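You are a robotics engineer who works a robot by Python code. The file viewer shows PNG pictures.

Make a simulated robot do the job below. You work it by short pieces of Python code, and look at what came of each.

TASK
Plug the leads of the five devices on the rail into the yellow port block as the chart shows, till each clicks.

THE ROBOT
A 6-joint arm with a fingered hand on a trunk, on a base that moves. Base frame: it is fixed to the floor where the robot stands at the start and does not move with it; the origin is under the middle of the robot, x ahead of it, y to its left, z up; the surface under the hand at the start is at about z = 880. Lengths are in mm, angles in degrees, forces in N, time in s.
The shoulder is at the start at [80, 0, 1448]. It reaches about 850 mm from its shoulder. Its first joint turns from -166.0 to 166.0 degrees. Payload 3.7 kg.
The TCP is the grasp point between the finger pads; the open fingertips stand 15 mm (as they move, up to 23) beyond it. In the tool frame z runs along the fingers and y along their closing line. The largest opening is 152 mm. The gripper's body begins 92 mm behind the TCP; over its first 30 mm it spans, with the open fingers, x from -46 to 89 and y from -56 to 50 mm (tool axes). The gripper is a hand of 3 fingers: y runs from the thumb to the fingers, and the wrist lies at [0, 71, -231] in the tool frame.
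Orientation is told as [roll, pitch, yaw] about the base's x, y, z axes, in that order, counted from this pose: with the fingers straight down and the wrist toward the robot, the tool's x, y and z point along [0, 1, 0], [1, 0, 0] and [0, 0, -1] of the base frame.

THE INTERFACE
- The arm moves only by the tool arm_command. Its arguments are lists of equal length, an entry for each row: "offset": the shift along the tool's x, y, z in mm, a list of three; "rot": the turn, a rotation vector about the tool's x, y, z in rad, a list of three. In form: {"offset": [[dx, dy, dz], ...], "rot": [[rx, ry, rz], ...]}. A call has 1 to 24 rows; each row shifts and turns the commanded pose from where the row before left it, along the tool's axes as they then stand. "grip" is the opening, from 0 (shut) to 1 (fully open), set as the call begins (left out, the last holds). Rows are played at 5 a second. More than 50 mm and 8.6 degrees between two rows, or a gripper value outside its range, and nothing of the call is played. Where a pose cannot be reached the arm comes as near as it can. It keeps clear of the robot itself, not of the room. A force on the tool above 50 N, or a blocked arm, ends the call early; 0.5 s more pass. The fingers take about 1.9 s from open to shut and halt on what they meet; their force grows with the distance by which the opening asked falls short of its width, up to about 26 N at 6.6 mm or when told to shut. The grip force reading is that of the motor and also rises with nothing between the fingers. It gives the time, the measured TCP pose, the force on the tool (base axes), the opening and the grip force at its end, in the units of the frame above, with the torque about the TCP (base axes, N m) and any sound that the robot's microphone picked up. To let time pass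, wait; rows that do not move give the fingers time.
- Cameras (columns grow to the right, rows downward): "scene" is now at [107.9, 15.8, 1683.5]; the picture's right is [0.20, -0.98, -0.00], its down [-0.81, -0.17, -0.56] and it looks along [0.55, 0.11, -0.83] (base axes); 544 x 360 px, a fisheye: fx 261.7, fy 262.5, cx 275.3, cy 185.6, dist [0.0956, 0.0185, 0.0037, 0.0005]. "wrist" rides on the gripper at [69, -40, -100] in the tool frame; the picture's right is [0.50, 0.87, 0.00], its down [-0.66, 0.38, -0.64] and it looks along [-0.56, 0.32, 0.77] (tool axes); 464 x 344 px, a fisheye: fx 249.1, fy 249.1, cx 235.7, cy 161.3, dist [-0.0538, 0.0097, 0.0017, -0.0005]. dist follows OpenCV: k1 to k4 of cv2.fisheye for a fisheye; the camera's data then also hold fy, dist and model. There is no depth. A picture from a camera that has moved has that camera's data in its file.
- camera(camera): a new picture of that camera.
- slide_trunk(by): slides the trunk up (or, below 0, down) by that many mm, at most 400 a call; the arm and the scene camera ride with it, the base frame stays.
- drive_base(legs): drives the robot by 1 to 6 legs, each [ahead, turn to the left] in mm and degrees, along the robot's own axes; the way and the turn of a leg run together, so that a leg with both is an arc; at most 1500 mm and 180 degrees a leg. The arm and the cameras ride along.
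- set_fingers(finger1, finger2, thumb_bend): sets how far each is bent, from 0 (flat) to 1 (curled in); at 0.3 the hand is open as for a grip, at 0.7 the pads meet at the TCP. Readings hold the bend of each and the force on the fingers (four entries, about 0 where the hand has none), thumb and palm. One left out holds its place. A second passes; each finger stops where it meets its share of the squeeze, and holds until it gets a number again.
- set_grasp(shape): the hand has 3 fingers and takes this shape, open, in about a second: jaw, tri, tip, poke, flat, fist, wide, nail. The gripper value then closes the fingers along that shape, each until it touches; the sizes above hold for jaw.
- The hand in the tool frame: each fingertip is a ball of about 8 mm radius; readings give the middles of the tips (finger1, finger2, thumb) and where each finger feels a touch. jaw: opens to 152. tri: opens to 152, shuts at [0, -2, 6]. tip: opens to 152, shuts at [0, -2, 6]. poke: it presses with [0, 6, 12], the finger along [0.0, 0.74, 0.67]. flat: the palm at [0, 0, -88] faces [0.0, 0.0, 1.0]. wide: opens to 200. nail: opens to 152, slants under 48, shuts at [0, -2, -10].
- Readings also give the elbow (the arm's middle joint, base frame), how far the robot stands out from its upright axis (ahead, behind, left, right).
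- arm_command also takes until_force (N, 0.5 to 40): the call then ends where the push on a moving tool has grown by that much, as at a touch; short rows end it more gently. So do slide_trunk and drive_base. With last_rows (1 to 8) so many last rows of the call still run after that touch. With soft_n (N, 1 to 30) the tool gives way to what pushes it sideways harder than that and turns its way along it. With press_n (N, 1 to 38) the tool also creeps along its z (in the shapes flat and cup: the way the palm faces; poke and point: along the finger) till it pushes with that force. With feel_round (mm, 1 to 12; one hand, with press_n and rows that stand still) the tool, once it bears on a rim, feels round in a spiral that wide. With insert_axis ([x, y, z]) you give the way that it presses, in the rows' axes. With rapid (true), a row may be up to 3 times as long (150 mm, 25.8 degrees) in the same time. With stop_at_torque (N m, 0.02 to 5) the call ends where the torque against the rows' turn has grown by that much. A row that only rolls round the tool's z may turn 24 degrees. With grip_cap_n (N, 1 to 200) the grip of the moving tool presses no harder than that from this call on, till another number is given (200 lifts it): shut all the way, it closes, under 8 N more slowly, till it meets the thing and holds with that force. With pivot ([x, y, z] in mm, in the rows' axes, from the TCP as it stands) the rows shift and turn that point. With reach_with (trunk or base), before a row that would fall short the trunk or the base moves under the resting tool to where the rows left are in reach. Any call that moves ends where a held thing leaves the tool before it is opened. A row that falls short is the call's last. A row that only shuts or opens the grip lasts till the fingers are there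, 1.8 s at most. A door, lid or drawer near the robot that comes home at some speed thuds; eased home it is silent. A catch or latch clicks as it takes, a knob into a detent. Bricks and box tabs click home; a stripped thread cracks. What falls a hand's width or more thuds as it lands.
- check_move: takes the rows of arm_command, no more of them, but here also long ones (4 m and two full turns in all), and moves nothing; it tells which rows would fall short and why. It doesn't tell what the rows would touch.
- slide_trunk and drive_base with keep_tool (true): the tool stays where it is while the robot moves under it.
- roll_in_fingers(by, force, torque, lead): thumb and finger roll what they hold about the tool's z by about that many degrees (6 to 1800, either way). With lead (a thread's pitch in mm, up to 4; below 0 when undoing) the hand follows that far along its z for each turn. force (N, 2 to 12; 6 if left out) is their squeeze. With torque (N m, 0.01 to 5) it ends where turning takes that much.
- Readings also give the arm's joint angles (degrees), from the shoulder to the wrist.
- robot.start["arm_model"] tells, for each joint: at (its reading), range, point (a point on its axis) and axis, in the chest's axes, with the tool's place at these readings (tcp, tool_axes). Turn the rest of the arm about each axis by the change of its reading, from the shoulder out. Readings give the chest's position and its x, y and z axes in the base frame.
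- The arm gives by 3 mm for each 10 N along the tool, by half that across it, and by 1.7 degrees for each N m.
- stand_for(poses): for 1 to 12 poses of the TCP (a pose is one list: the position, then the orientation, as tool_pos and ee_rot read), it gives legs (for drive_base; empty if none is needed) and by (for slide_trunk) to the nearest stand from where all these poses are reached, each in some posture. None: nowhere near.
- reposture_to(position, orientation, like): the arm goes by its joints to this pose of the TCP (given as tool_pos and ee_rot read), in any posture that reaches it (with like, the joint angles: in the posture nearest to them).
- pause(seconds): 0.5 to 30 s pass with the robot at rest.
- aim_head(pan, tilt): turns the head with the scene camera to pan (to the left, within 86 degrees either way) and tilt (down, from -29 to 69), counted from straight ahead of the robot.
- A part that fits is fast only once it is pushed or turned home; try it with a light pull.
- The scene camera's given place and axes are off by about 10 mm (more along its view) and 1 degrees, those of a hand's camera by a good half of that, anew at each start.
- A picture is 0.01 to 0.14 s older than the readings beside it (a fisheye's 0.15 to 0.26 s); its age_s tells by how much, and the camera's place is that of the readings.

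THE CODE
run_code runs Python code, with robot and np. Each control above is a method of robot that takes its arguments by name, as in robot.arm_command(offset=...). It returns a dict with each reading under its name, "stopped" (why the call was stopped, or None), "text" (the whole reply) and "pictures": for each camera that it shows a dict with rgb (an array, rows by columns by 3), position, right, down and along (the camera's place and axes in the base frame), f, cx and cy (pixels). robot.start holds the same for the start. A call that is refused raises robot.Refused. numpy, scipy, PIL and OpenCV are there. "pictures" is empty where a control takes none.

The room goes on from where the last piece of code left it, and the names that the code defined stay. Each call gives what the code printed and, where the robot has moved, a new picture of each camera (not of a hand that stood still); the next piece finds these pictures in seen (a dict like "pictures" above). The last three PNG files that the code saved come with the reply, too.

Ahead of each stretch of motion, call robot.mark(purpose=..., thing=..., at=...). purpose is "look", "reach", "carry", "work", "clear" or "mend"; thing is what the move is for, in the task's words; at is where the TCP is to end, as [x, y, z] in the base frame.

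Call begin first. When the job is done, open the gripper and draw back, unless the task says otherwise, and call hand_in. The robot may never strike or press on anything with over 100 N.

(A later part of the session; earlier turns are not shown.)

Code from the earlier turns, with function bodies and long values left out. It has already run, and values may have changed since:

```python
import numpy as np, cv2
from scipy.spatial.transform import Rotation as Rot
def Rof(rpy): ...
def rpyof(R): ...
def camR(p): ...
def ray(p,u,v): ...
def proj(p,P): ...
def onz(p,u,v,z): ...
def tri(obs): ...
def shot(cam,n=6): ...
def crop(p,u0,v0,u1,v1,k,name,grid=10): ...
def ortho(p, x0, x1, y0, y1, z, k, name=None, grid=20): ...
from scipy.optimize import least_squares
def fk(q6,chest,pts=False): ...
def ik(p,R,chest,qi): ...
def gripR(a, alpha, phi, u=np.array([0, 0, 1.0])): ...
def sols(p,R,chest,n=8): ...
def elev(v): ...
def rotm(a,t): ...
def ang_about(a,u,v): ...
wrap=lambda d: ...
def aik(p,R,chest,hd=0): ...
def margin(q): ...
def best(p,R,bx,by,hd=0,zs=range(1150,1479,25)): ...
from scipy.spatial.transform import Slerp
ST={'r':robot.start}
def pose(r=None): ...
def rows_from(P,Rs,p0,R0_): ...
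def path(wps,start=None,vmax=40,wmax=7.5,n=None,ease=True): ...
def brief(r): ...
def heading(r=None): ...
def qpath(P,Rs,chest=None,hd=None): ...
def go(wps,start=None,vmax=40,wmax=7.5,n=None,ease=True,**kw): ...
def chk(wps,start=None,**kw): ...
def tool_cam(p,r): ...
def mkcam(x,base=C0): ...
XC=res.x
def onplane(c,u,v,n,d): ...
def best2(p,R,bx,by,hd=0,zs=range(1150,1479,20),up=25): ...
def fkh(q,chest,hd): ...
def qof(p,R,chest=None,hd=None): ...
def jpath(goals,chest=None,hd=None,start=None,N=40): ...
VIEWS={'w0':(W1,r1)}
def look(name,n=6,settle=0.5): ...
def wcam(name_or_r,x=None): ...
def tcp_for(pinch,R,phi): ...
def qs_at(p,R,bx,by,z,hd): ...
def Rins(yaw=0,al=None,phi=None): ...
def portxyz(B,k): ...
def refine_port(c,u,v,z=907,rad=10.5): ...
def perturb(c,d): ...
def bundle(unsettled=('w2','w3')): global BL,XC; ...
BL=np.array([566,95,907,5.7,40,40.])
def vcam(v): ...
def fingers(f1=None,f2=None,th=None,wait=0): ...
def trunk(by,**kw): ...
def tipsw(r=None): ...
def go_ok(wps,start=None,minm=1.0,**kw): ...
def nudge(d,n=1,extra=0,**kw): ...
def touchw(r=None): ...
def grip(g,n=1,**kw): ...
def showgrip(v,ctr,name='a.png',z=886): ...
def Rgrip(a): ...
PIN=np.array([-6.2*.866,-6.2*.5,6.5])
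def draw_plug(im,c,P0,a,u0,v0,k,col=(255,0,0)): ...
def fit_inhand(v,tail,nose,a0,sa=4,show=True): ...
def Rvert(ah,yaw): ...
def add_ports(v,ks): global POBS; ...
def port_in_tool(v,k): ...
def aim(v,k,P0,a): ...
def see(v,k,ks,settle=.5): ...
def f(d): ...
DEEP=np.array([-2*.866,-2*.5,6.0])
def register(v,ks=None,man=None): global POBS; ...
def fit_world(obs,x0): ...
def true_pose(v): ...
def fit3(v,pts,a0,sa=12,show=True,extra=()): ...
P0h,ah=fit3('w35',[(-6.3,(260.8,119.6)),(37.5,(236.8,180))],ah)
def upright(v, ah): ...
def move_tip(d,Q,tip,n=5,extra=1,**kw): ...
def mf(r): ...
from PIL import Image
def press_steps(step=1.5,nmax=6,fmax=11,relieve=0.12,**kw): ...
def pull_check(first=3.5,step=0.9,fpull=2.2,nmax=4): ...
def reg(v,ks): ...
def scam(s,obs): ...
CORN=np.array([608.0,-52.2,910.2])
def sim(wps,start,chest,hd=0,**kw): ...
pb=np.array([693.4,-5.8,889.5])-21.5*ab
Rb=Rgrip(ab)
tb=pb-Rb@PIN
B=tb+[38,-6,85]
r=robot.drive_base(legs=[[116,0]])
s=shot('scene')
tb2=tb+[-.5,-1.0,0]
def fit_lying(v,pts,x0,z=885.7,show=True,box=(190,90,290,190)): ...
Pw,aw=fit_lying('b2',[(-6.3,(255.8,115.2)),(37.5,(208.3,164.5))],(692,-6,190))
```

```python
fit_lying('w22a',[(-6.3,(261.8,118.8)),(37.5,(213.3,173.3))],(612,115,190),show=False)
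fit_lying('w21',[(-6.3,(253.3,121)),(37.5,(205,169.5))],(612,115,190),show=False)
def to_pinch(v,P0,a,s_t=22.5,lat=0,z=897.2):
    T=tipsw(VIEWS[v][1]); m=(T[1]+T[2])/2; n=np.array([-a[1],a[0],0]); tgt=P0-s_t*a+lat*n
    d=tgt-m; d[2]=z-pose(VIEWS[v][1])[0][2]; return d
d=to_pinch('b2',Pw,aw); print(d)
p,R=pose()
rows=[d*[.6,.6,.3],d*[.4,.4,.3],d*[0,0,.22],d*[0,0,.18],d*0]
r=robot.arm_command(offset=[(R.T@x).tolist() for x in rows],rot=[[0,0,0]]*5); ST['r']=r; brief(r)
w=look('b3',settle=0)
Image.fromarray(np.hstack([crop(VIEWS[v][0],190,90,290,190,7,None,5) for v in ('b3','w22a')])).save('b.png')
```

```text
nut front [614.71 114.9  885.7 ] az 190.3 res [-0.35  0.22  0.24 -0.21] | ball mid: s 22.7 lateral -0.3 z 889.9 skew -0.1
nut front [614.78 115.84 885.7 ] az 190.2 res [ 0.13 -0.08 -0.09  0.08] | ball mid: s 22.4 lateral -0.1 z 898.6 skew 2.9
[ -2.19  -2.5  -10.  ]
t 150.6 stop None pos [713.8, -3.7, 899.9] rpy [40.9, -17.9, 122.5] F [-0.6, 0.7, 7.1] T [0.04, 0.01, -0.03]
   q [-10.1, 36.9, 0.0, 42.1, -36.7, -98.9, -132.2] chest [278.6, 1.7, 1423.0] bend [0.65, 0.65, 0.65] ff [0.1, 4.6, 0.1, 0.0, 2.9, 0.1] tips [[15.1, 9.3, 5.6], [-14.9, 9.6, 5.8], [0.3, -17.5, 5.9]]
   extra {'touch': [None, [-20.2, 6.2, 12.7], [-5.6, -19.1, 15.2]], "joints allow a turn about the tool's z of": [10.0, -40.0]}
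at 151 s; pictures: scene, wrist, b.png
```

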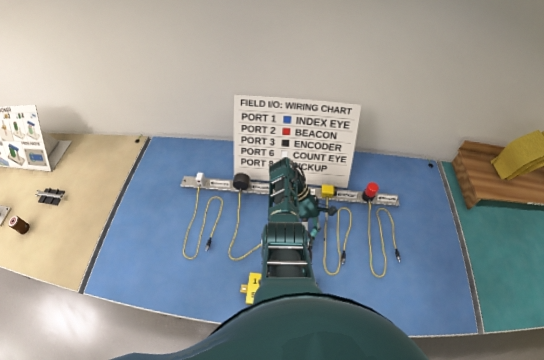

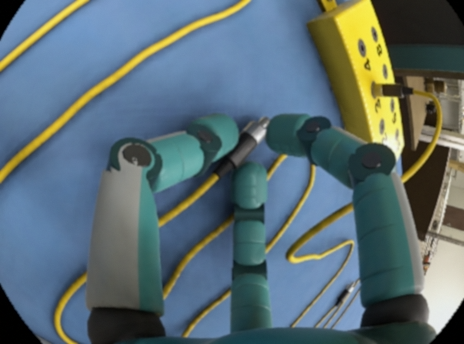

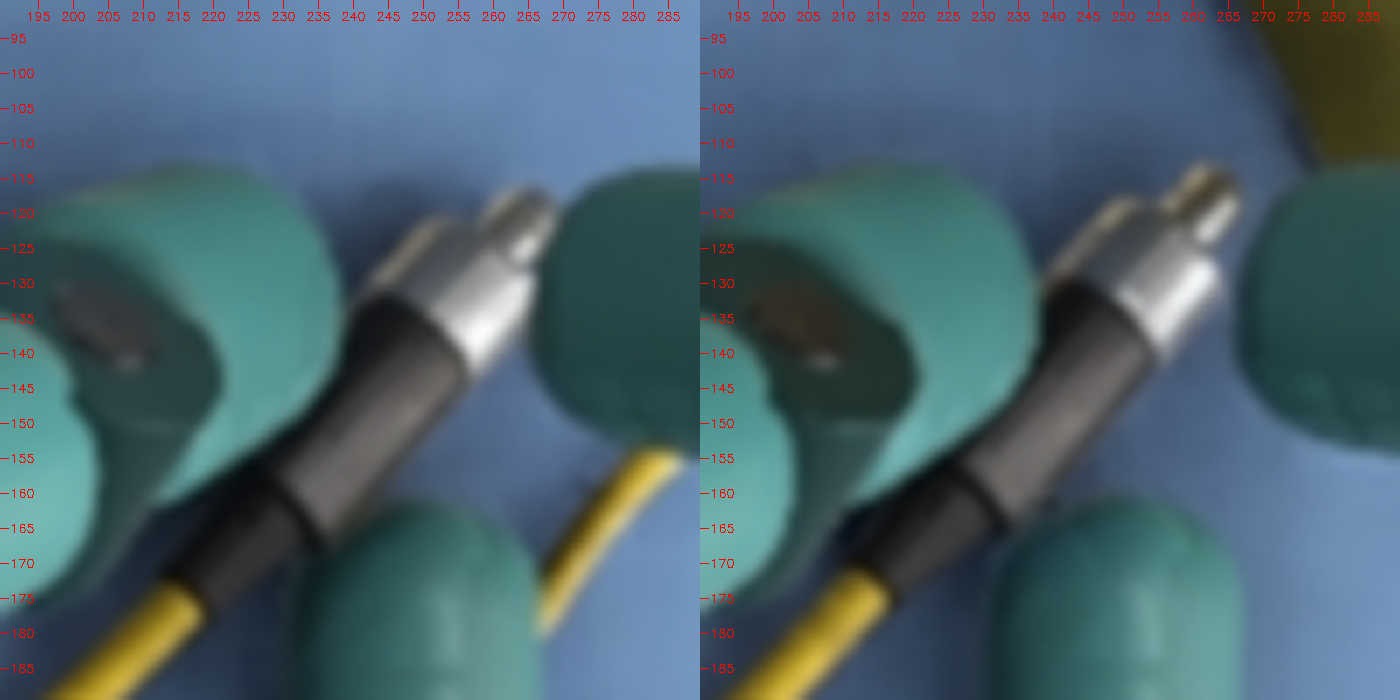

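```python
p,R=pose()
rows=[np.array([0,1.0,-.6])]+[np.zeros(3)]*5
r=robot.arm_command(offset=[(R.T@x).tolist() for x in rows],rot=[[0,0,0]]*6,grip=5/152,grip_cap_n=8); ST['r']=r; brief(r)
w=look('b4',settle=0)
Image.fromarray(np.hstack([crop(VIEWS[v][0],190,90,290,190,7,None,5) for v in ('b4','w22')])).save('b.png')
```

```text
t 151.9 stop None pos [715.2, -3.6, 897.7] rpy [41.3, -17.7, 122.6] F [0.8, -2.0, 5.2] T [-0.05, 0.02, -0.03]
   q [-10.4, 37.6, 0.0, 40.1, -36.9, -98.2, -131.5] chest [279.0, 1.2, 1422.9] bend [0.73, 0.68, 0.66] ff [1.7, 7.0, 0.1, 0.1, 9.3, 0.1] tips [[4.1, 2.4, 2.2], [-11.0, 6.6, 4.6], [0.4, -13.1, 5.4]]
   extra {'mean force': [0.84, -1.3, 4.36], 'touch': [[1.2, 1.0, 8.9], [-8.9, 1.1, 5.7], [-3.9, -10.9, 7.9]], "joints allow a turn about the tool's z of": [10.0, -40.0]}
at 152 s; pictures: scene, wrist, b.png
```

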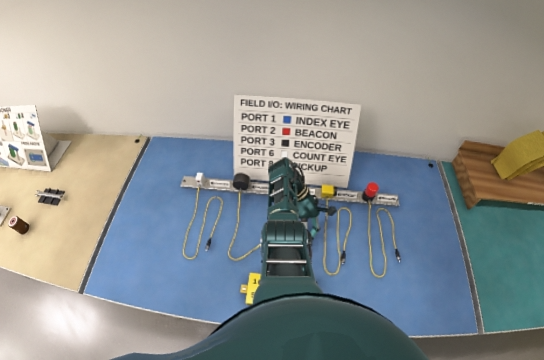

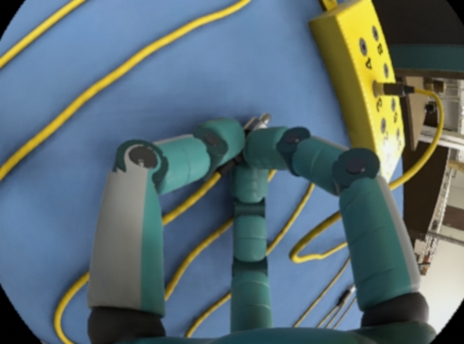

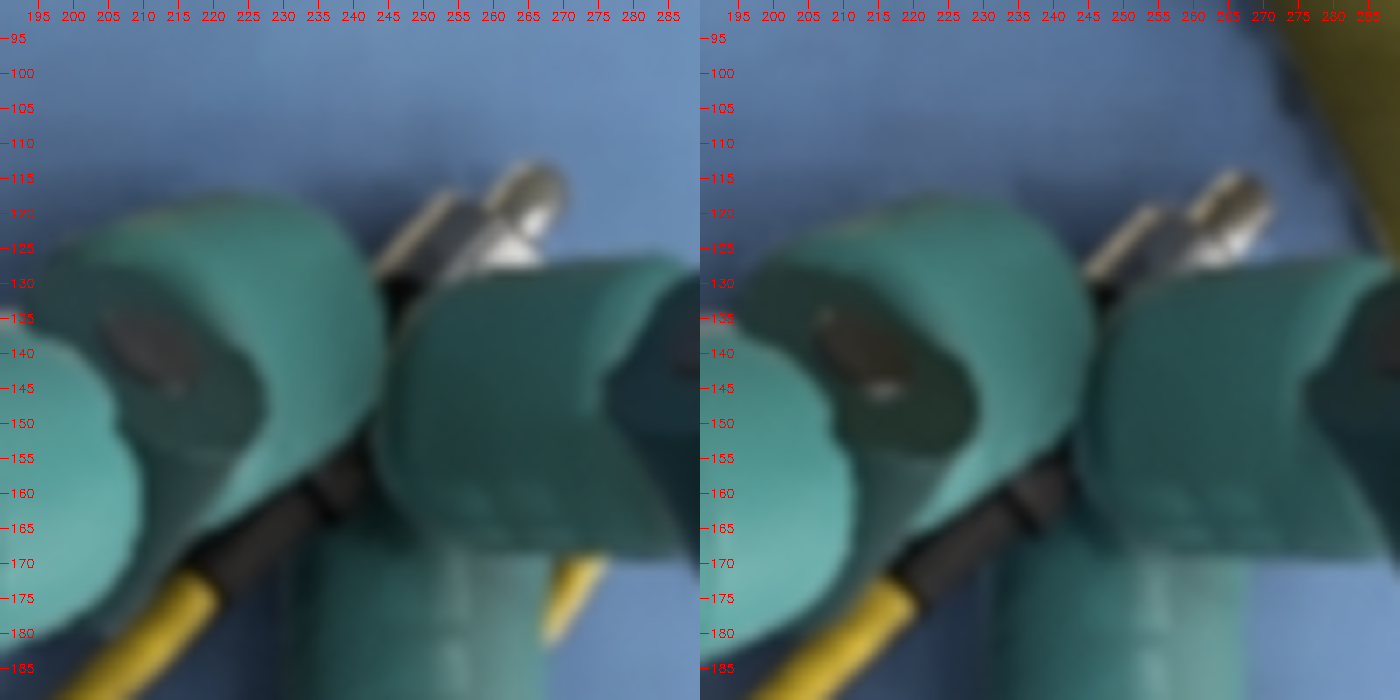

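```python
robot.mark(purpose='carry',thing='index eye plug (blue) to the corner of the block, to grip it firmly',at=[612,-54,930])
p,R=pose()
rows=[[0,0,1.5],[0,0,2.5],[0,0,3],[1,-1,5],[1,-2,6],[0,-1,3]]
r=robot.arm_command(offset=[(R.T@np.array(x,float)).tolist() for x in rows],rot=[[0,0,0]]*6); ST['r']=r; brief(r)
w=look('b5',settle=0)
Image.fromarray(np.hstack([crop(VIEWS[v][0],190,90,290,190,7,None,5) for v in ('b5','w23')])).save('b.png')
def azv(az): return np.array([np.cos(np.radians(az)),np.sin(np.radians(az)),0])
def rollR(a,deg): return Rot.from_rotvec(np.array(a)/np.linalg.norm(a)*np.radians(deg)).as_matrix()
def mg(p,R,ch,hd=0):
    q=qof(p,R,ch,hd); return -99 if q is None else min(margin(q),(q[2]-14)*.5)
res=[]
for az in (145,152,160):
  for roll in (-14,-7,0,7):
    a=azv(az); R1=rollR(a,roll)@gripR(a,44,30); R2=rollR(a,roll)@gripR(a,52,30); c=CORN-a*4+[0,0,5.8]
    t1=c+[0,0,3.5]-R1@PIN; t2=c-R2@DEEP; b=(-99,)
    for bx in range(180,290,10):
        for z in (1450,1476):
            m=min(mg(t1,R1,[bx,0,z]),mg(t1+[0,0,15],R1,[bx,0,z]),mg(t2,R2,[bx,0,z]))
            if m>b[0]: b=(round(m,1),bx,z)
    print(az,roll,b)
```

```text
t 153.5 stop None pos [716.1, -7.2, 917.1] rpy [41.4, -17.8, 122.6] F [0.0, -0.5, -0.2] T [0.02, 0.0, -0.04]
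   q [-9.8, 35.9, 0.0, 48.0, -37.6, -102.8, -135.7] chest [280.5, 0.5, 1423.9] bend [0.71, 0.68, 0.66] ff [0.1, 2.5, 0.0, 0.0, 2.6, 0.0] tips [[7.4, 3.8, 3.5], [-11.0, 6.5, 4.7], [0.7, -14.2, 5.3]]
   extra {'touch': [None, [-10.2, -0.2, 6.5], [-4.2, -8.5, 7.2]], "joints allow a turn about the tool's z of": [20.0, -40.0]}
145 -14 (np.float64(3.4), 220, 1476)
145 -7 (np.float64(0.8), 230, 1476)
145 0 (np.float64(-2.8), 250, 1476)
145 7 (np.float64(-4.9), 260, 1476)
152 -14 (np.float64(3.9), 230, 1476)
152 -7 (np.float64(1.4), 240, 1476)
152 0 (np.float64(-0.8), 250, 1476)
152 7 (np.float64(-2.9), 260, 1476)
160 -14 (np.float64(5.9), 230, 1476)
160 -7 (np.float64(3.5), 240, 1476)
160 0 (np.float64(1.4), 250, 1476)
160 7 (np.float64(-0.6), 260, 1476)
at 154 s; pictures: scene, wrist, b.png
```

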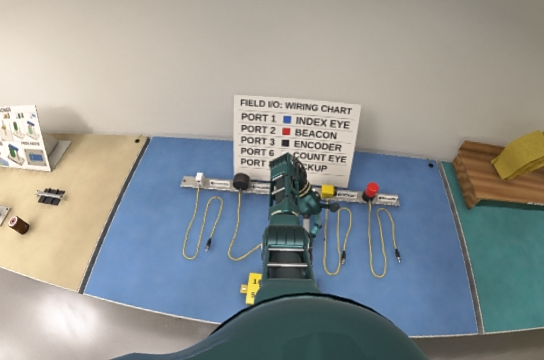

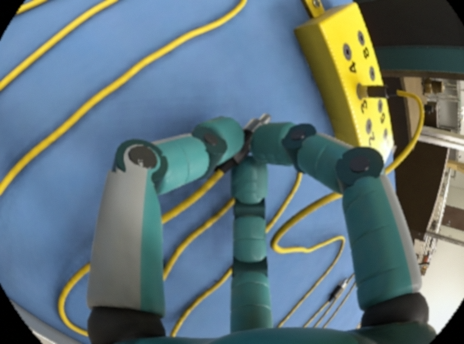

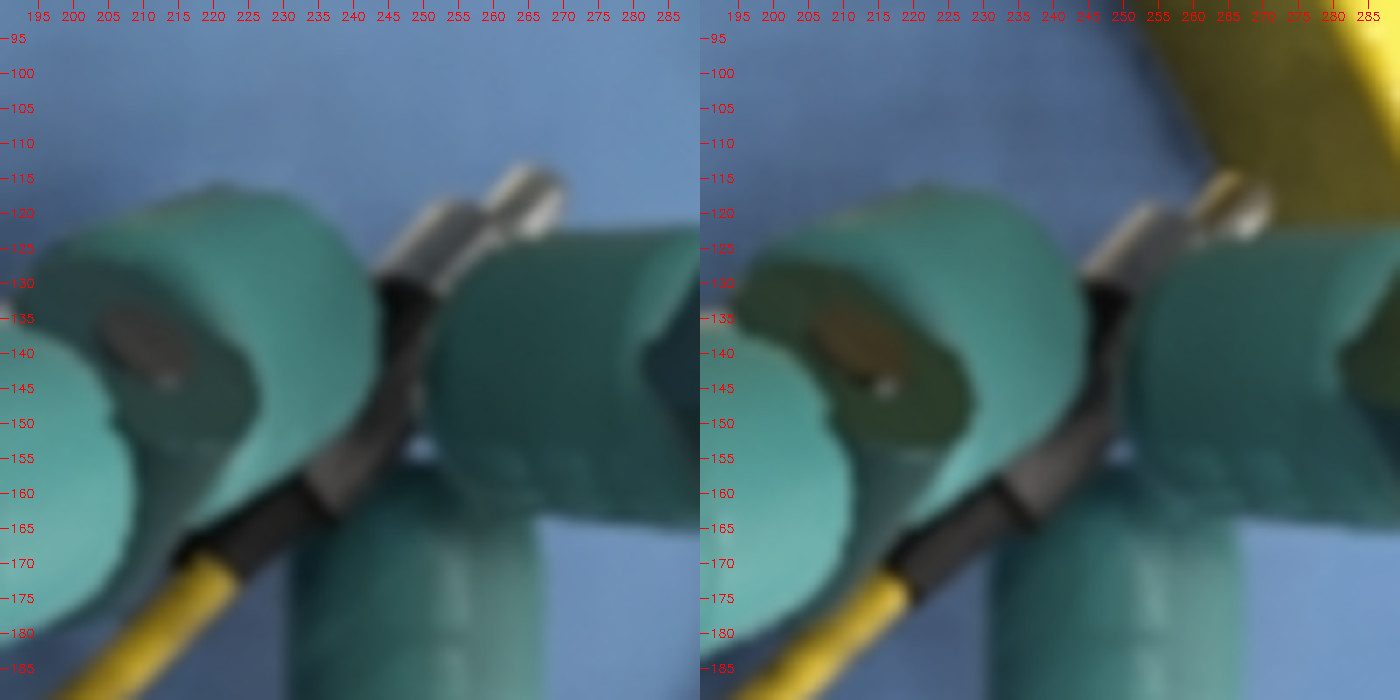

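```python
a44=np.array([np.cos(np.radians(44))*.866,np.cos(np.radians(44))*.5,np.sin(np.radians(44))])
Pp,ap=fit_inhand('b5',np.array([218.7,171.3]),np.array([265.3,118.8]),a44)
CF=CORN+2.2*azv(186.08)+2.2*azv(96.08); print('flat corner',CF)
def Rz(d): return Rot.from_euler('z',d,degrees=True).as_matrix()
def after_leg(p,R,ch,hd,ahead,turn):
    th=np.radians(turn); d=np.array([ahead,0,0.]) if abs(th)<1e-6 else ahead/th*np.array([np.sin(th),1-np.cos(th),0])
    c2=np.array(ch,float)+Rz(hd)@d; return c2+Rz(turn)@(p-np.array(ch,float)),Rz(turn)@R,c2,hd+turn
def seatR(az,al=50,roll=-12): a=azv(az); return rollR(a,roll)@gripR(a,al,30)
def seat_tcp(R2,P0,a,sf=14.5,c=None):
    c=CF if c is None else c
    return c+[0,0,5.8]-R2@(P0-sf*a)
R2=seatR(160); t1=seat_tcp(R2,Pp,ap); print(t1,R2@ap)
p,R=pose(); ch=np.array(ST['r']['chest position'])
p2,Rr,c2,h2=after_leg(p,R,ch,heading(),-48,-6); print(p2,c2,h2)
up=np.array([0,0,1474-ch[2]]); sim([(t1+[3,-1,12],R2),(t1,R2),(t1-[0,0,7],R2)],(p2+up,Rr),c2+up,h2,vmax=20)
```

```text
nut front [ 5.26  4.11 25.39] axis [0.59 0.36 0.72] dev [-1.23 -2.33] res [-0.14  0.08  0.11 -0.14  0.11 -0.16 -0.01 -0.31 -0.58] pinch at 23.795581612975678 tip [10.54  7.39 31.89]
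flat corner [605.58 -50.25 910.2 ]
[613.18 -56.35 927.79] [-0.93  0.35  0.07]
[664.98 -50.43 917.1 ] [ 232.58    2.76 1423.9 ] -5.696335211873999
   [659. -52. 967.] [  -9.   35.   50.  -36. -104. -136.] 11
   [647. -54. 965.] [  -6.   33.   52.  -33. -106. -136.] 9
   [634. -56. 959.] [  -3.   32.   53.  -29. -108. -134.] 7
   [624. -57. 951.] [   1.   32.   52.  -24. -108. -132.] 7
   [616. -57. 940.] [   4.   32.   48.  -20. -107. -130.] 8
   [613. -56. 927.] [   5.   33.   44.  -19. -104. -128.] 11
   [613. -56. 921.] [   5.   34.   41.  -19. -101. -127.] 14
at 154 s; pictures: a.png
```

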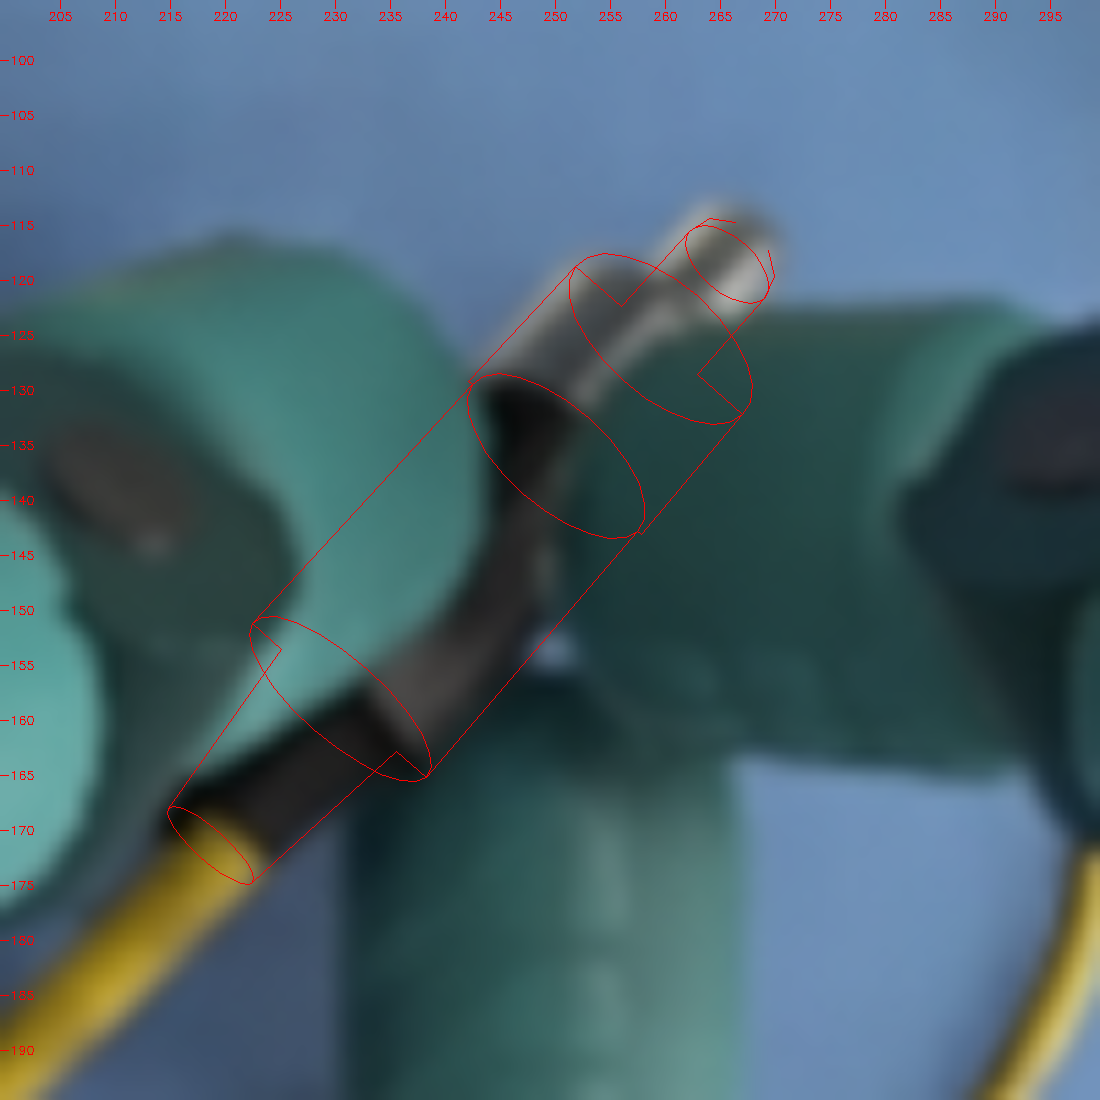

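```python
r=robot.drive_base(legs=[[-48,-6]]); ST['r']=r; brief(r)
trunk(44)
assert min(ST['r']['finger forces'][1],ST['r']['finger forces'][4])>1.2
go_ok([(t1+[3,-1,11],R2)],vmax=18,wmax=6)
w=look('b6',settle=.6); brief(ST['r'])
c=wcam('b6'); im=crop(w,180,20,380,220,6,None,10)
for k in range(1,9):
    uv=(proj(c,portxyz(BL,k))-[180,20]+.5)*6; cv2.circle(im,tuple(uv.round().astype(int).tolist()),4,(0,255,0),1)
uv=(proj(c,CF)-[180,20]+.5)*6; cv2.circle(im,tuple(uv.round().astype(int).tolist()),4,(255,0,0),1)
Image.fromarray(im).save('a.png')
```

```text
t 155.1 stop None pos [664.0, -52.3, 917.1] rpy [41.3, -17.8, 116.4] F [0.6, -0.3, -0.1] T [-0.01, -0.02, -0.01]
   q [-9.8, 35.9, 0.0, 47.8, -37.6, -102.6, -135.6] chest [231.4, 3.2, 1423.4] bend [0.71, 0.68, 0.66] ff [0.0, 2.5, 0.0, 0.1, 2.4, 0.1] tips [[7.4, 3.8, 3.5], [-11.0, 6.5, 4.7], [0.7, -14.2, 5.3]]
   extra {'touch': [None, [-10.3, -0.6, 7.0], [-3.8, -9.0, 6.7]]}
t 156.3 stop None pos [665.8, -51.1, 961.6] rpy [41.3, -17.8, 116.4] F [-0.1, -0.7, -0.7] T [-0.02, 0.0, -0.03]
   q [-9.8, 35.7, 0.0, 48.5, -37.7, -103.1, -136.0] chest [231.3, 2.3, 1464.9] bend [0.71, 0.68, 0.66] ff [0.0, 2.6, 0.0, 0.0, 2.4, 0.1] tips [[7.4, 3.8, 3.5], [-10.5, 7.0, 6.8], [-1.4, -14.3, 6.3]]
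   extra {'touch': [None, [-8.1, 0.9, 7.1], [-4.0, -8.2, 6.9]]}
t 158.2 stop None pos [615.9, -57.3, 939.6] rpy [40.7, -33.7, 92.9] F [-0.2, -0.2, -0.5] T [-0.02, 0.0, 0.01]
   q [4.5, 31.5, 0.0, 50.9, -19.7, -108.9, -130.1] chest [231.0, 2.3, 1465.0] bend [0.71, 0.67, 0.67] ff [0.0, 2.5, 0.1, 0.0, 2.4, 0.0] tips [[7.4, 3.8, 3.5], [-12.4, 7.0, 6.2], [-1.4, -14.3, 6.3]]
   extra {'touch': [None, [-9.8, -0.7, 8.3], [-3.9, -9.0, 7.4]], "joints allow a turn about the tool's z of": [20.0, -50.0]}
t 158.8 stop None pos [615.8, -57.6, 939.3] rpy [40.7, -33.7, 92.9] F [0.3, 0.0, -0.3] T [0.02, -0.02, -0.02]
   q [4.5, 31.5, 0.0, 50.9, -19.8, -108.9, -130.2] chest [231.1, 2.2, 1465.0] bend [0.71, 0.68, 0.67] ff [0.0, 2.9, 0.1, 0.0, 2.8, 0.0] tips [[7.4, 3.8, 3.5], [-11.3, 6.2, 5.8], [-1.4, -14.3, 6.3]]
   extra {'mean force': [0.16, -0.02, -0.29], 'touch': [None, [-9.8, 0.5, 7.5], [-4.3, -9.7, 6.9]]}
at 159 s; pictures: scene, wrist, a.png
```

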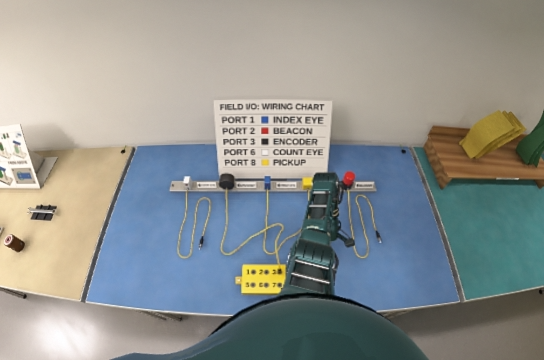

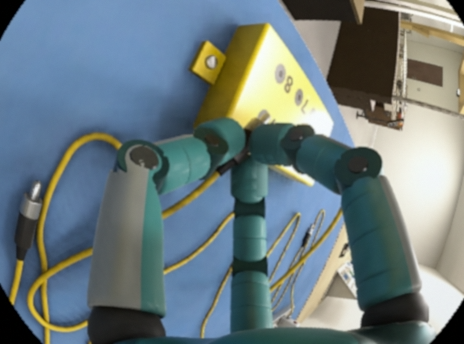

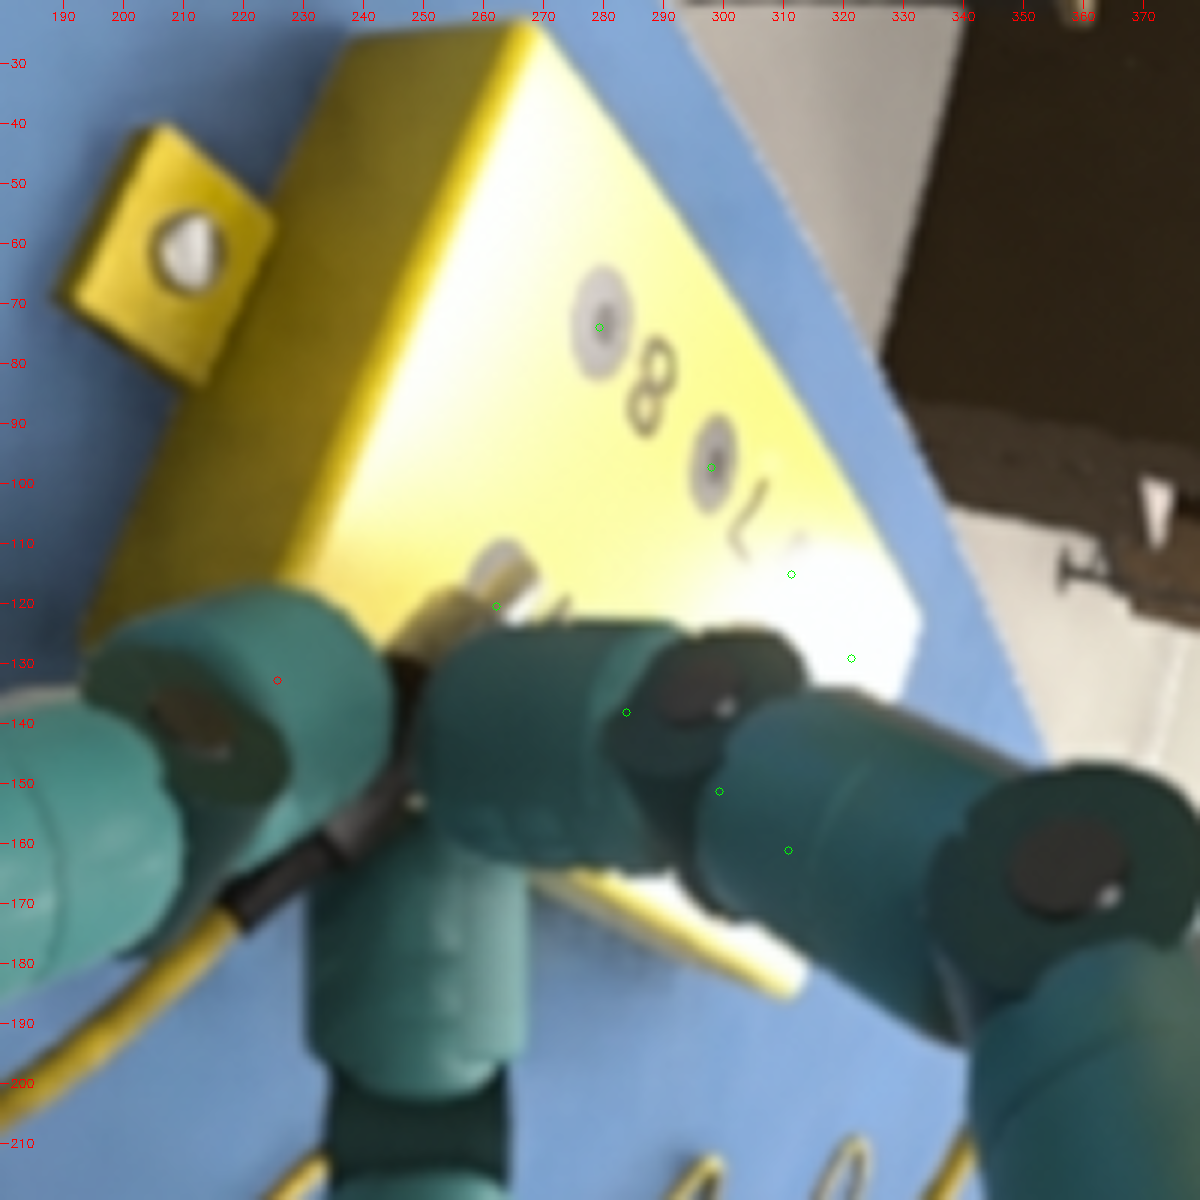

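```python
register('b6',man={8:(279.9,73.3),7:(298.5,96.8)})
Pp,ap=fit_inhand('b6',np.array([217.8,172.3]),np.array([264.6,118.6]),ap)
def w2t(v,P):
    c=vcam(v); ct=mkcam(XC); M=camR(ct)@camR(c).T; return ct['position']+M@(np.array(P,float)-c['position']),M
def to_seat(v,P0,a,sf=14.5,c=None):
    c=CF if c is None else c
    pt,M=w2t(v,c+[0,0,5.8]); d=M.T@(pt-(P0-sf*a)); print('move',d,'plug axis',M.T@a); return d
d=to_seat('b6',Pp,ap)
p,R=pose()
rows=[d*[.5,.5,.3],d*[.4,.4,.35],d*[.1,.1,.25],d*[0,0,.1]+[0,0,-.5],d*0]
r=robot.arm_command(offset=[(R.T@x).tolist() for x in rows],rot=[[0,0,0]]*5); ST['r']=r; brief(r)
def seatview(v,name='a.png'):
    c=wcam(v); im=crop(VIEWS[v][0],195,55,315,195,8,None,5)
    for k in (3,4,7,8):
        uv=(proj(c,portxyz(BL,k))-[195,55]+.5)*8; cv2.circle(im,tuple(uv.round().astype(int).tolist()),4,(0,255,0),1)
    uv=(proj(c,CF)-[195,55]+.5)*8; cv2.circle(im,tuple(uv.round().astype(int).tolist()),4,(255,0,0),1)
    Image.fromarray(im).save(name)
w=look('b7',settle=0); seatview('b7')
```

```text
b6 VD [ 0.42  0.22 -0.31 -0.01 -0.02 -0.02] res [ 0.   0.1 -0.1 -0. ]
nut front [ 5.59  3.23 24.17] axis [0.59 0.36 0.73] dev [ 0.38 -0.3 ] res [-0.07 -0.06 -0.02 -0.02  0.02 -0.27  0.12  0.1  -0.08] pinch at 22.541666649576797 tip [10.88  6.43 30.71]
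move [ -3.79   2.3  -11.68] plug axis [-0.94  0.34  0.06]
t 160.3 stop None pos [612.3, -56.1, 927.9] rpy [40.7, -33.8, 92.9] F [-0.9, -0.3, 5.2] T [0.01, -0.01, 0.0]
   q [4.4, 31.7, 0.0, 48.1, -19.4, -106.5, -129.2] chest [231.6, 2.8, 1464.7] bend [0.72, 0.68, 0.67] ff [2.5, 7.8, 0.1, 0.0, 6.8, 0.0] tips [[5.1, 3.0, 3.2], [-10.2, 6.2, 6.1], [0.0, -12.7, 4.9]]
   extra {'touch': [[3.1, 1.1, 12.1], [-8.6, 1.4, 6.9], [-4.3, -7.7, 7.0]], "joints allow a turn about the tool's z of": [20.0, -50.0]}
at 160 s; pictures: scene, wrist, a.png
```

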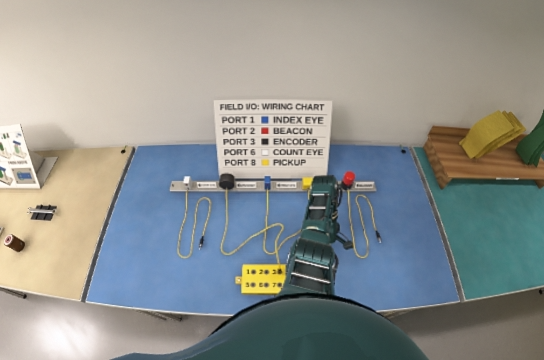

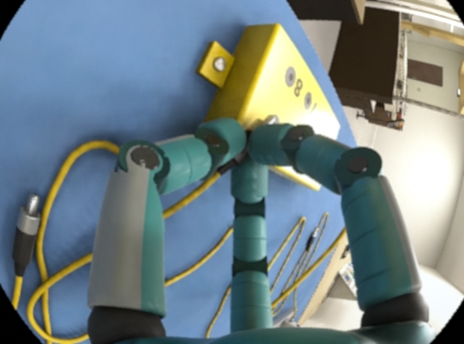

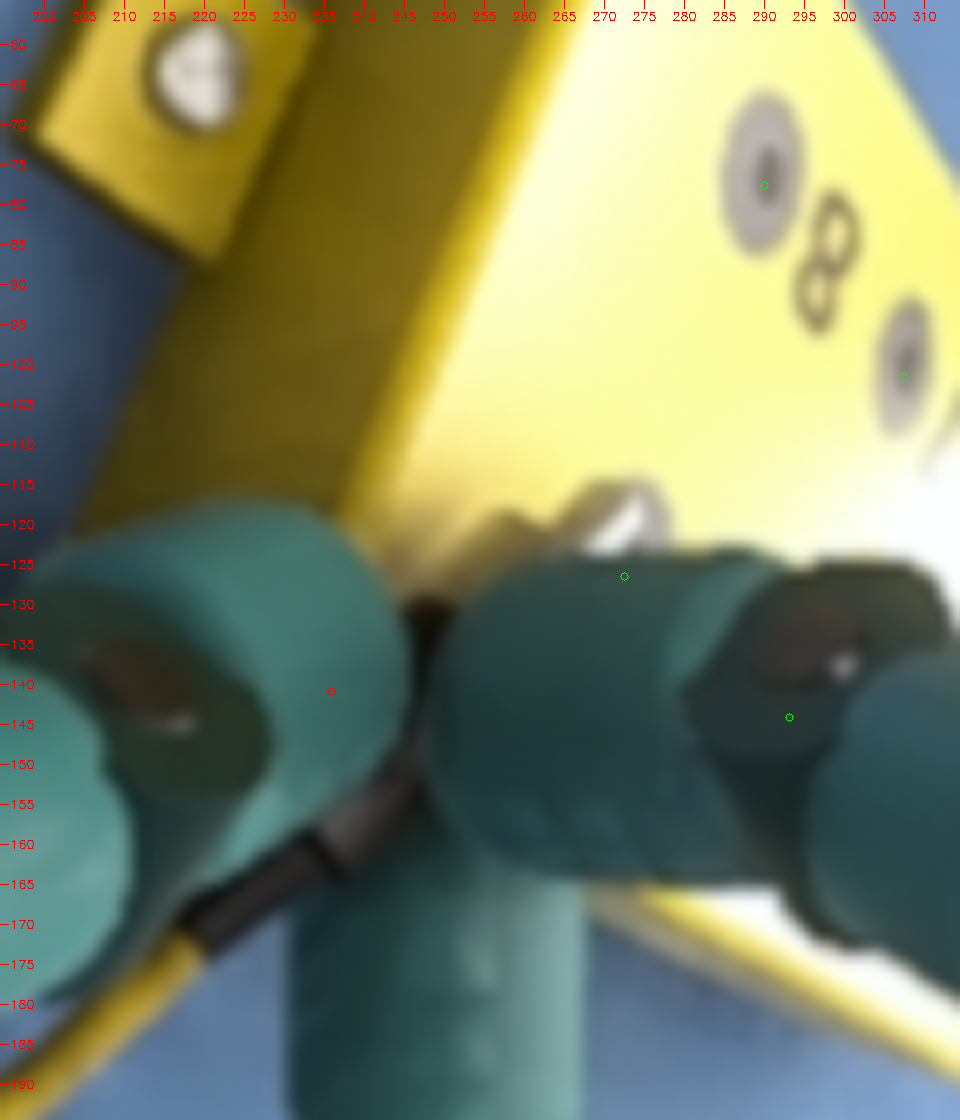

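```python
register('b7',man={8:(289.8,76.3),7:(307.4,100.2)})
Pq,aq=fit_inhand('b7',np.array([218.0,172.5]),np.array([269.6,119.5]),ap,sa=8,show=False)
pt,M=w2t('b7',CF+[0,0,5.8]); print('axis world',M.T@aq,'s at corner',(Pq-pt)@aq,'offset of axis from corner point',M.T@((Pq-((Pq-pt)@aq)*aq)-pt))
def to_deep(v,P0,a,sb=20.5,tilt=3):
    pt,M=w2t(v,CF+[0,0,5.8]); sc=(P0-pt)@a; on=P0-sc*a; off=M.T@(on-pt); off[2]=0
    aw=M.T@a; h=aw*[1,1,0]; h/=np.linalg.norm(h); aw2=h*np.cos(np.radians(tilt))+[0,0,np.sin(np.radians(tilt))]
    tgt=M.T@pt+off-(sb-sc)*aw2
    return tgt-M.T@DEEP
d=to_deep('b7',Pq,aq); print('sink',d,'plus give',0.25*ST['r']['wrist_force'][2])
```

```text
b7 VD [ 0.65  0.49  0.18  0.01 -0.01 -0.05] res [ 0.1 -0.  -0.1  0.1]
nut front [ 7.13  5.02 22.4 ] axis [0.66 0.39 0.65] dev [0.57 6.12] res [ 0.18  0.03 -0.05  0.11 -0.11  0.44 -0.15  0.07  0.77] pinch at 22.084609074063657 tip [13.03  8.49 28.25]
axis world [-0.94  0.31  0.16] s at corner 14.43549751921468 offset of axis from corner point [0.47 0.21 2.32]
sink [ 1.45  1.44 -7.13] plus give 1.3
at 160 s; pictures: none, as the robot has not moved
```

```python
robot.mark(purpose='reach',thing='index eye plug on the corner of the block, for a deep three-tip grip',at=[613,-55,921])
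p,R=pose(); d=np.array([1.3,1.2,-5.3])
rows=[d*0,d*.3,d*.4,d*.3,d*0]
r=robot.arm_command(offset=[(R.T@x).tolist() for x in rows],rot=[[0,0,0]]*5,grip=18/152); ST['r']=r; brief(r)
w=look('b8',settle=0); seatview('b8')
Image.fromarray(np.hstack([crop(VIEWS[v][0],200,95,300,195,7,None,5) for v in ('b8','w32')])).save('b.png')
```

```text
t 162.8 stop None pos [613.5, -52.8, 921.6] rpy [40.7, -33.8, 92.9] F [1.6, 0.6, 1.2] T [0.04, -0.01, 0.0]
   q [4.2, 32.3, 0.0, 45.5, -19.1, -104.8, -128.4] chest [232.1, 2.7, 1464.7] bend [0.68, 0.65, 0.65] ff [0.9, 0.0, 0.1, 0.0, 0.0, 0.0] tips [[11.8, 6.9, 3.7], [-15.2, 8.5, 6.1], [-0.7, -16.8, 6.2]]
   extra {'touch': [[7.6, 5.6, 11.8], None, None], "joints allow a turn about the tool's z of": [10.0, -50.0]}
at 163 s; pictures: scene, wrist, a.png, b.png
```

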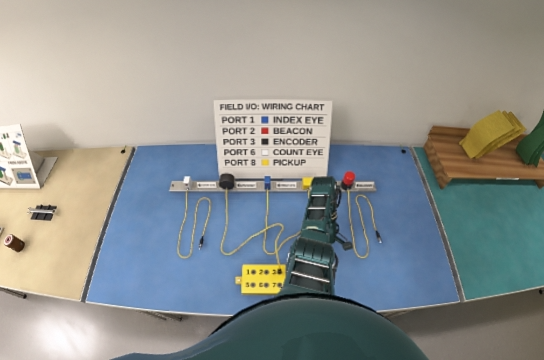

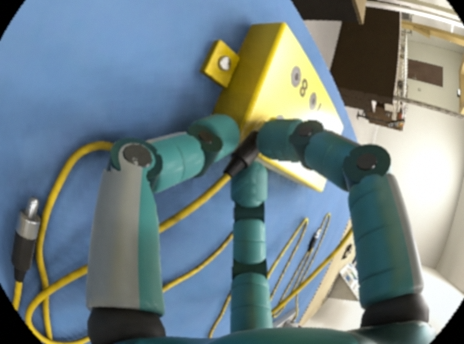

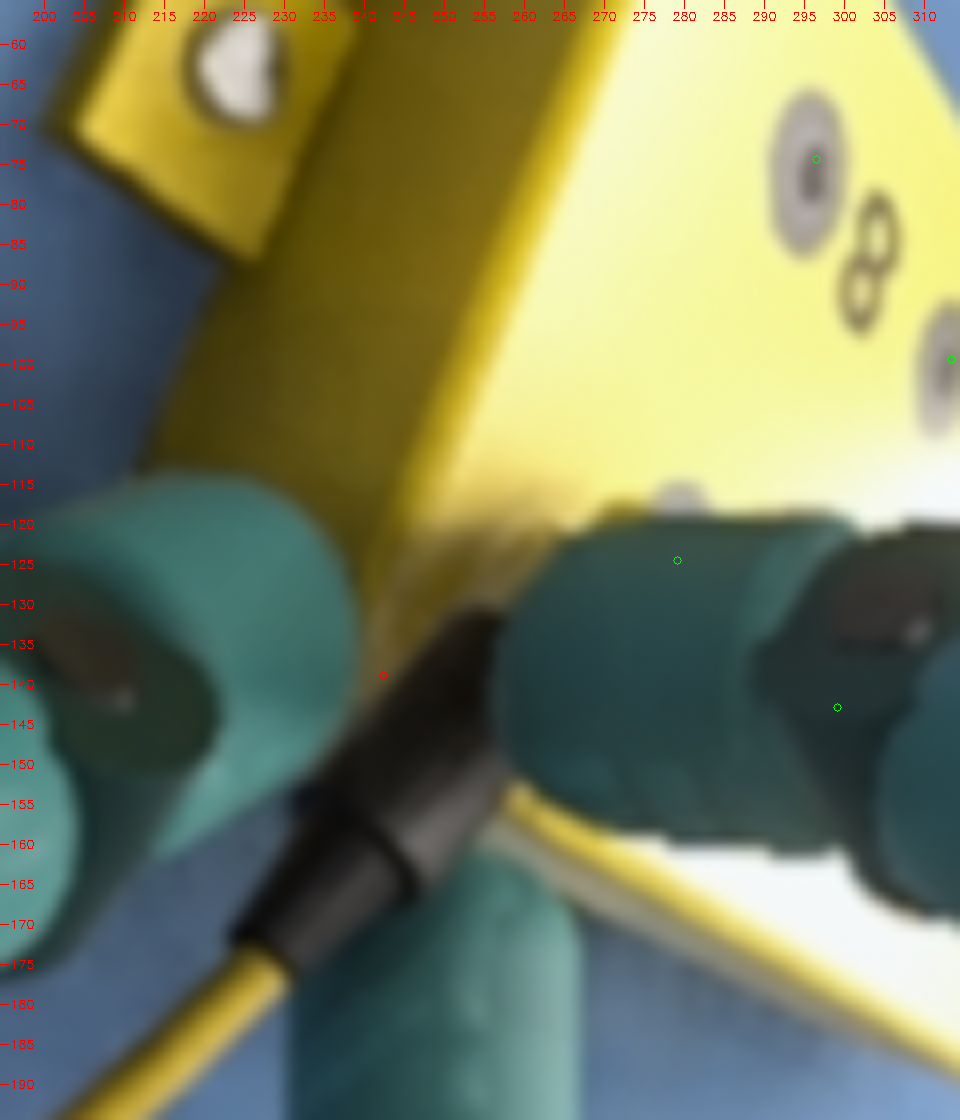

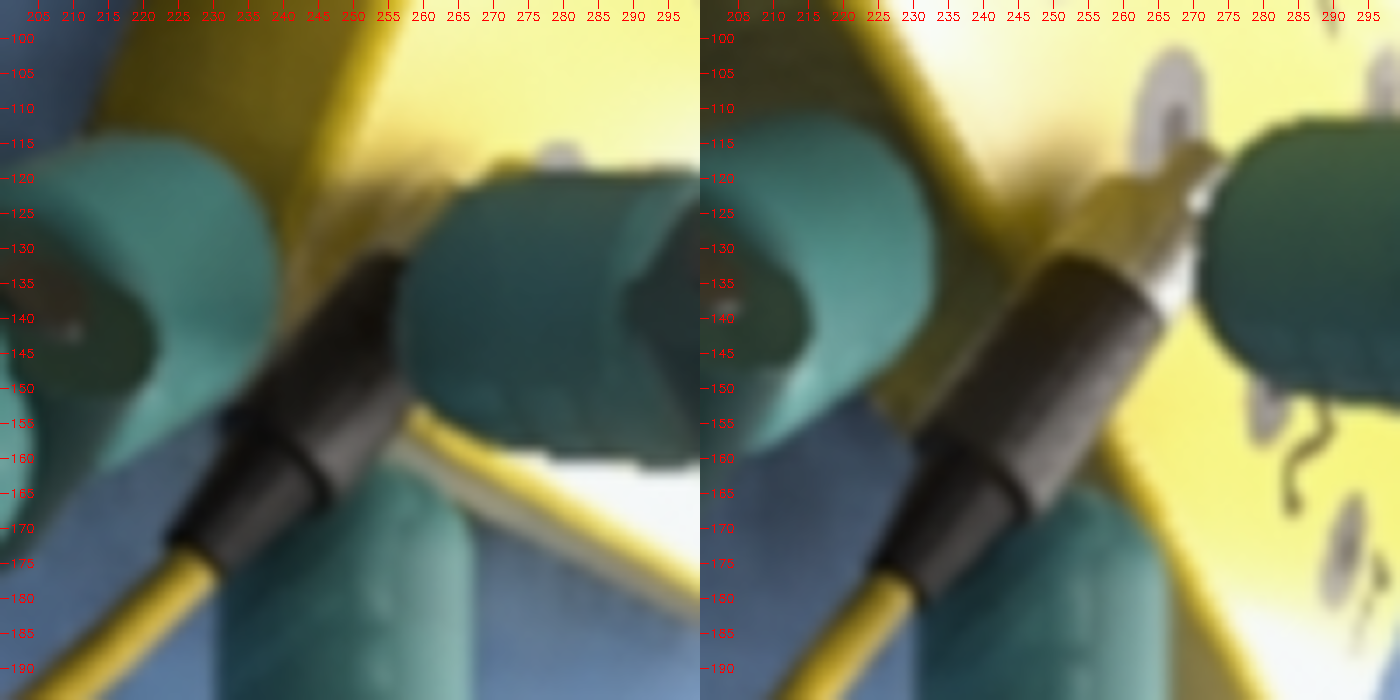

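```python
r=grip(0,n=6,grip_cap_n=15)
w=look('b9',settle=0)
Image.fromarray(np.hstack([crop(VIEWS[v][0],200,95,300,195,7,None,5) for v in ('b9','w33')])).save('b.png')
```

```text
t 165.2 stop None pos [613.2, -54.4, 921.3] rpy [41.3, -34.1, 92.5] F [-1.8, -0.4, 5.1] T [0.06, 0.11, 0.01]
   q [4.2, 32.7, 0.0, 44.8, -19.1, -104.8, -128.5] chest [231.5, 2.9, 1464.7] bend [0.68, 0.68, 0.68] ff [12.9, 14.6, 0.0, 0.0, 12.9, 0.1] tips [[11.1, 6.3, 5.7], [-11.0, 7.2, 6.7], [-0.1, -11.4, 4.5]]
   extra {'mean force': [-0.84, 0.16, 2.97], 'touch': [[8.8, 6.4, 12.5], [-7.2, 2.7, 4.0], [-2.0, -6.3, 4.3]], "joints allow a turn about the tool's z of": [10.0, -50.0]}
opening 11.5 force 14.9
at 165 s; pictures: scene, wrist, b.png
```

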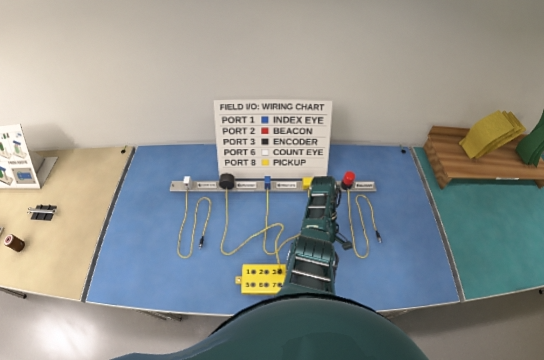

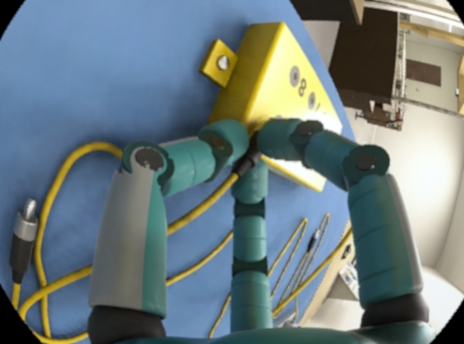

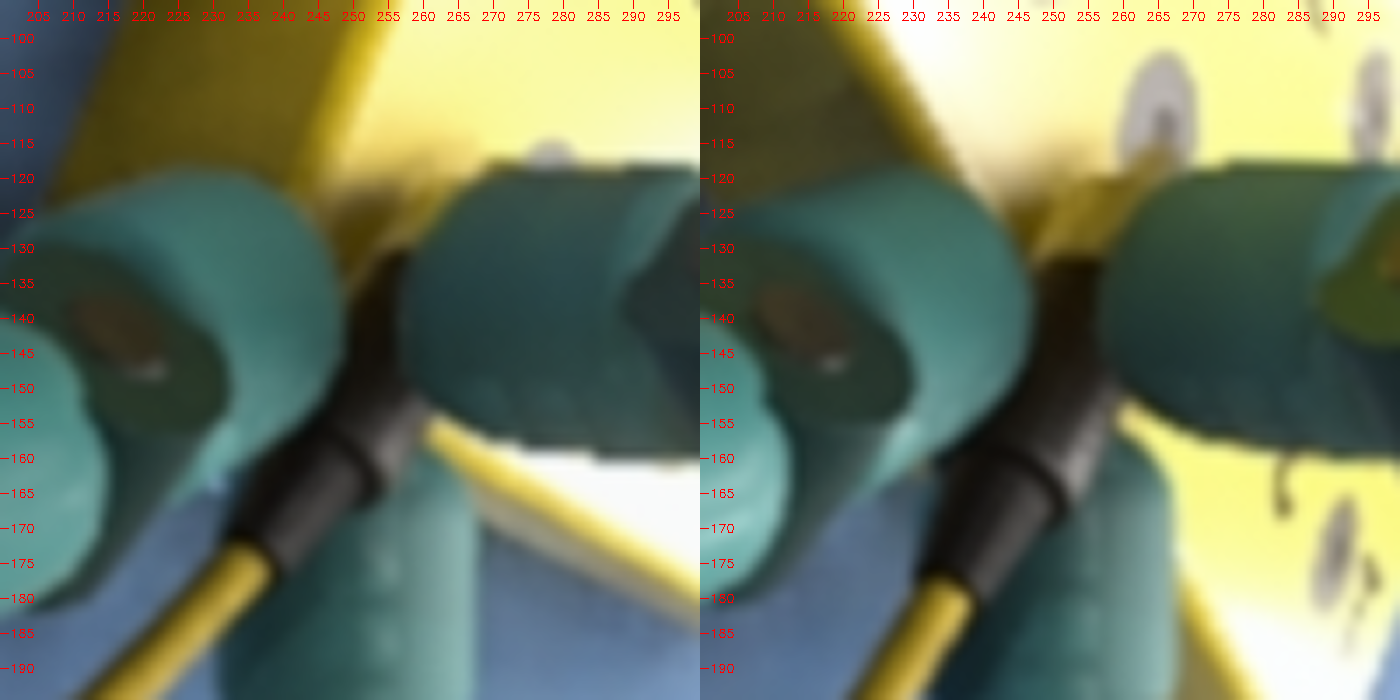

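```python
Rins=Rof([-21.7,8.9,117.5]); print(Rins@ah,Rins[:,2])
def before_leg(p,R,ch,hd,ahead,turn):
    _,_,c2,_=after_leg(p,R,ch,hd,ahead,turn); return np.array(ch,float)+Rz(-turn)@(p-c2),Rz(-turn)@R,c2
P1=portxyz(BL,1); R1=Rz(8)@Rins; tp=P1-R1@(P0h+9*ah); print(tp)
p,R=pose(); ch=np.array(ST['r']['chest position']); hd=heading()
leg=(-82,20)
pre,Rpre,c2=before_leg(tp+[0,0,84],R1,ch,hd,*leg); print(pre,rpyof(Rpre),c2)
sl=Slerp([0,1],Rot.from_matrix([R,Rpre])); Rm=lambda t:sl(t).as_matrix()
wps=[(p+[2,-1,14],R),(p+[14,-4,38],Rm(.3)),(p+[28,-8,70],Rm(.65)),(pre,Rpre)]
sim(wps,(p,R),ch,hd)
sim([(tp+[0,0,30],R1),(tp-[0,0,10],R1)],(tp+[0,0,84],R1),c2,hd+leg[1])
```

```text
[-0.  0. -1.] [ 0.39  0.04 -0.92]
[565.72  97.85 941.03]
[ 656.56  -44.35 1025.03] [-21.7   8.9 105.5] [ 150.14   -3.13 1464.7 ]
   [615. -55. 935.] [   4.   32.   48.  -19. -108. -130.] 7
   [618. -56. 944.] [   4.   28.   60.  -21. -111. -130.] 4
   [622. -57. 951.] [   4.   24.   73.  -22. -113. -130.] 2
   [625. -58. 956.] [   3.   20.   83.  -23. -112. -129.] 3
   [629. -59. 963.] [   2.   16.   92.  -25. -111. -128.] 4
   [633. -60. 971.] [   1.   13.  100.  -26. -110. -127.] 5
   [636. -62. 980.] [  -0.   10.  107.  -28. -108. -125.] 7
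   [640. -62. 989.] [  -2.    7.  113.  -30. -105. -123.] 10
   [644. -62. 997.] [  -3.    3.  118.  -32. -101. -119.] 14
   [ 648.  -58. 1006.] [  -6.    0.  122.  -36.  -98. -115.] 17
   [ 652.  -52. 1015.] [ -10.   -3.  125.  -39.  -94. -110.] 21
   [ 655.  -47. 1022.] [ -13.   -5.  127.  -43.  -91. -105.] 20
   [ 657.  -44. 1025.] [ -15.   -7.  127.  -45.  -90. -103.] 20
   [ 566.   98. 1015.] [ -15.   -7.  126.  -45.  -88. -101.] 21
   [566.  98. 993.] [-15.  -8. 122. -45. -84. -98.] 25
   [566.  98. 963.] [-15. -10. 116. -46. -80. -93.] 31
   [566.  98. 941.] [-15. -10. 112. -47. -76. -89.] 35
   [566.  98. 931.] [-15. -10. 110. -47. -75. -88.] 37
at 165 s; pictures: none, as the robot has not moved
```

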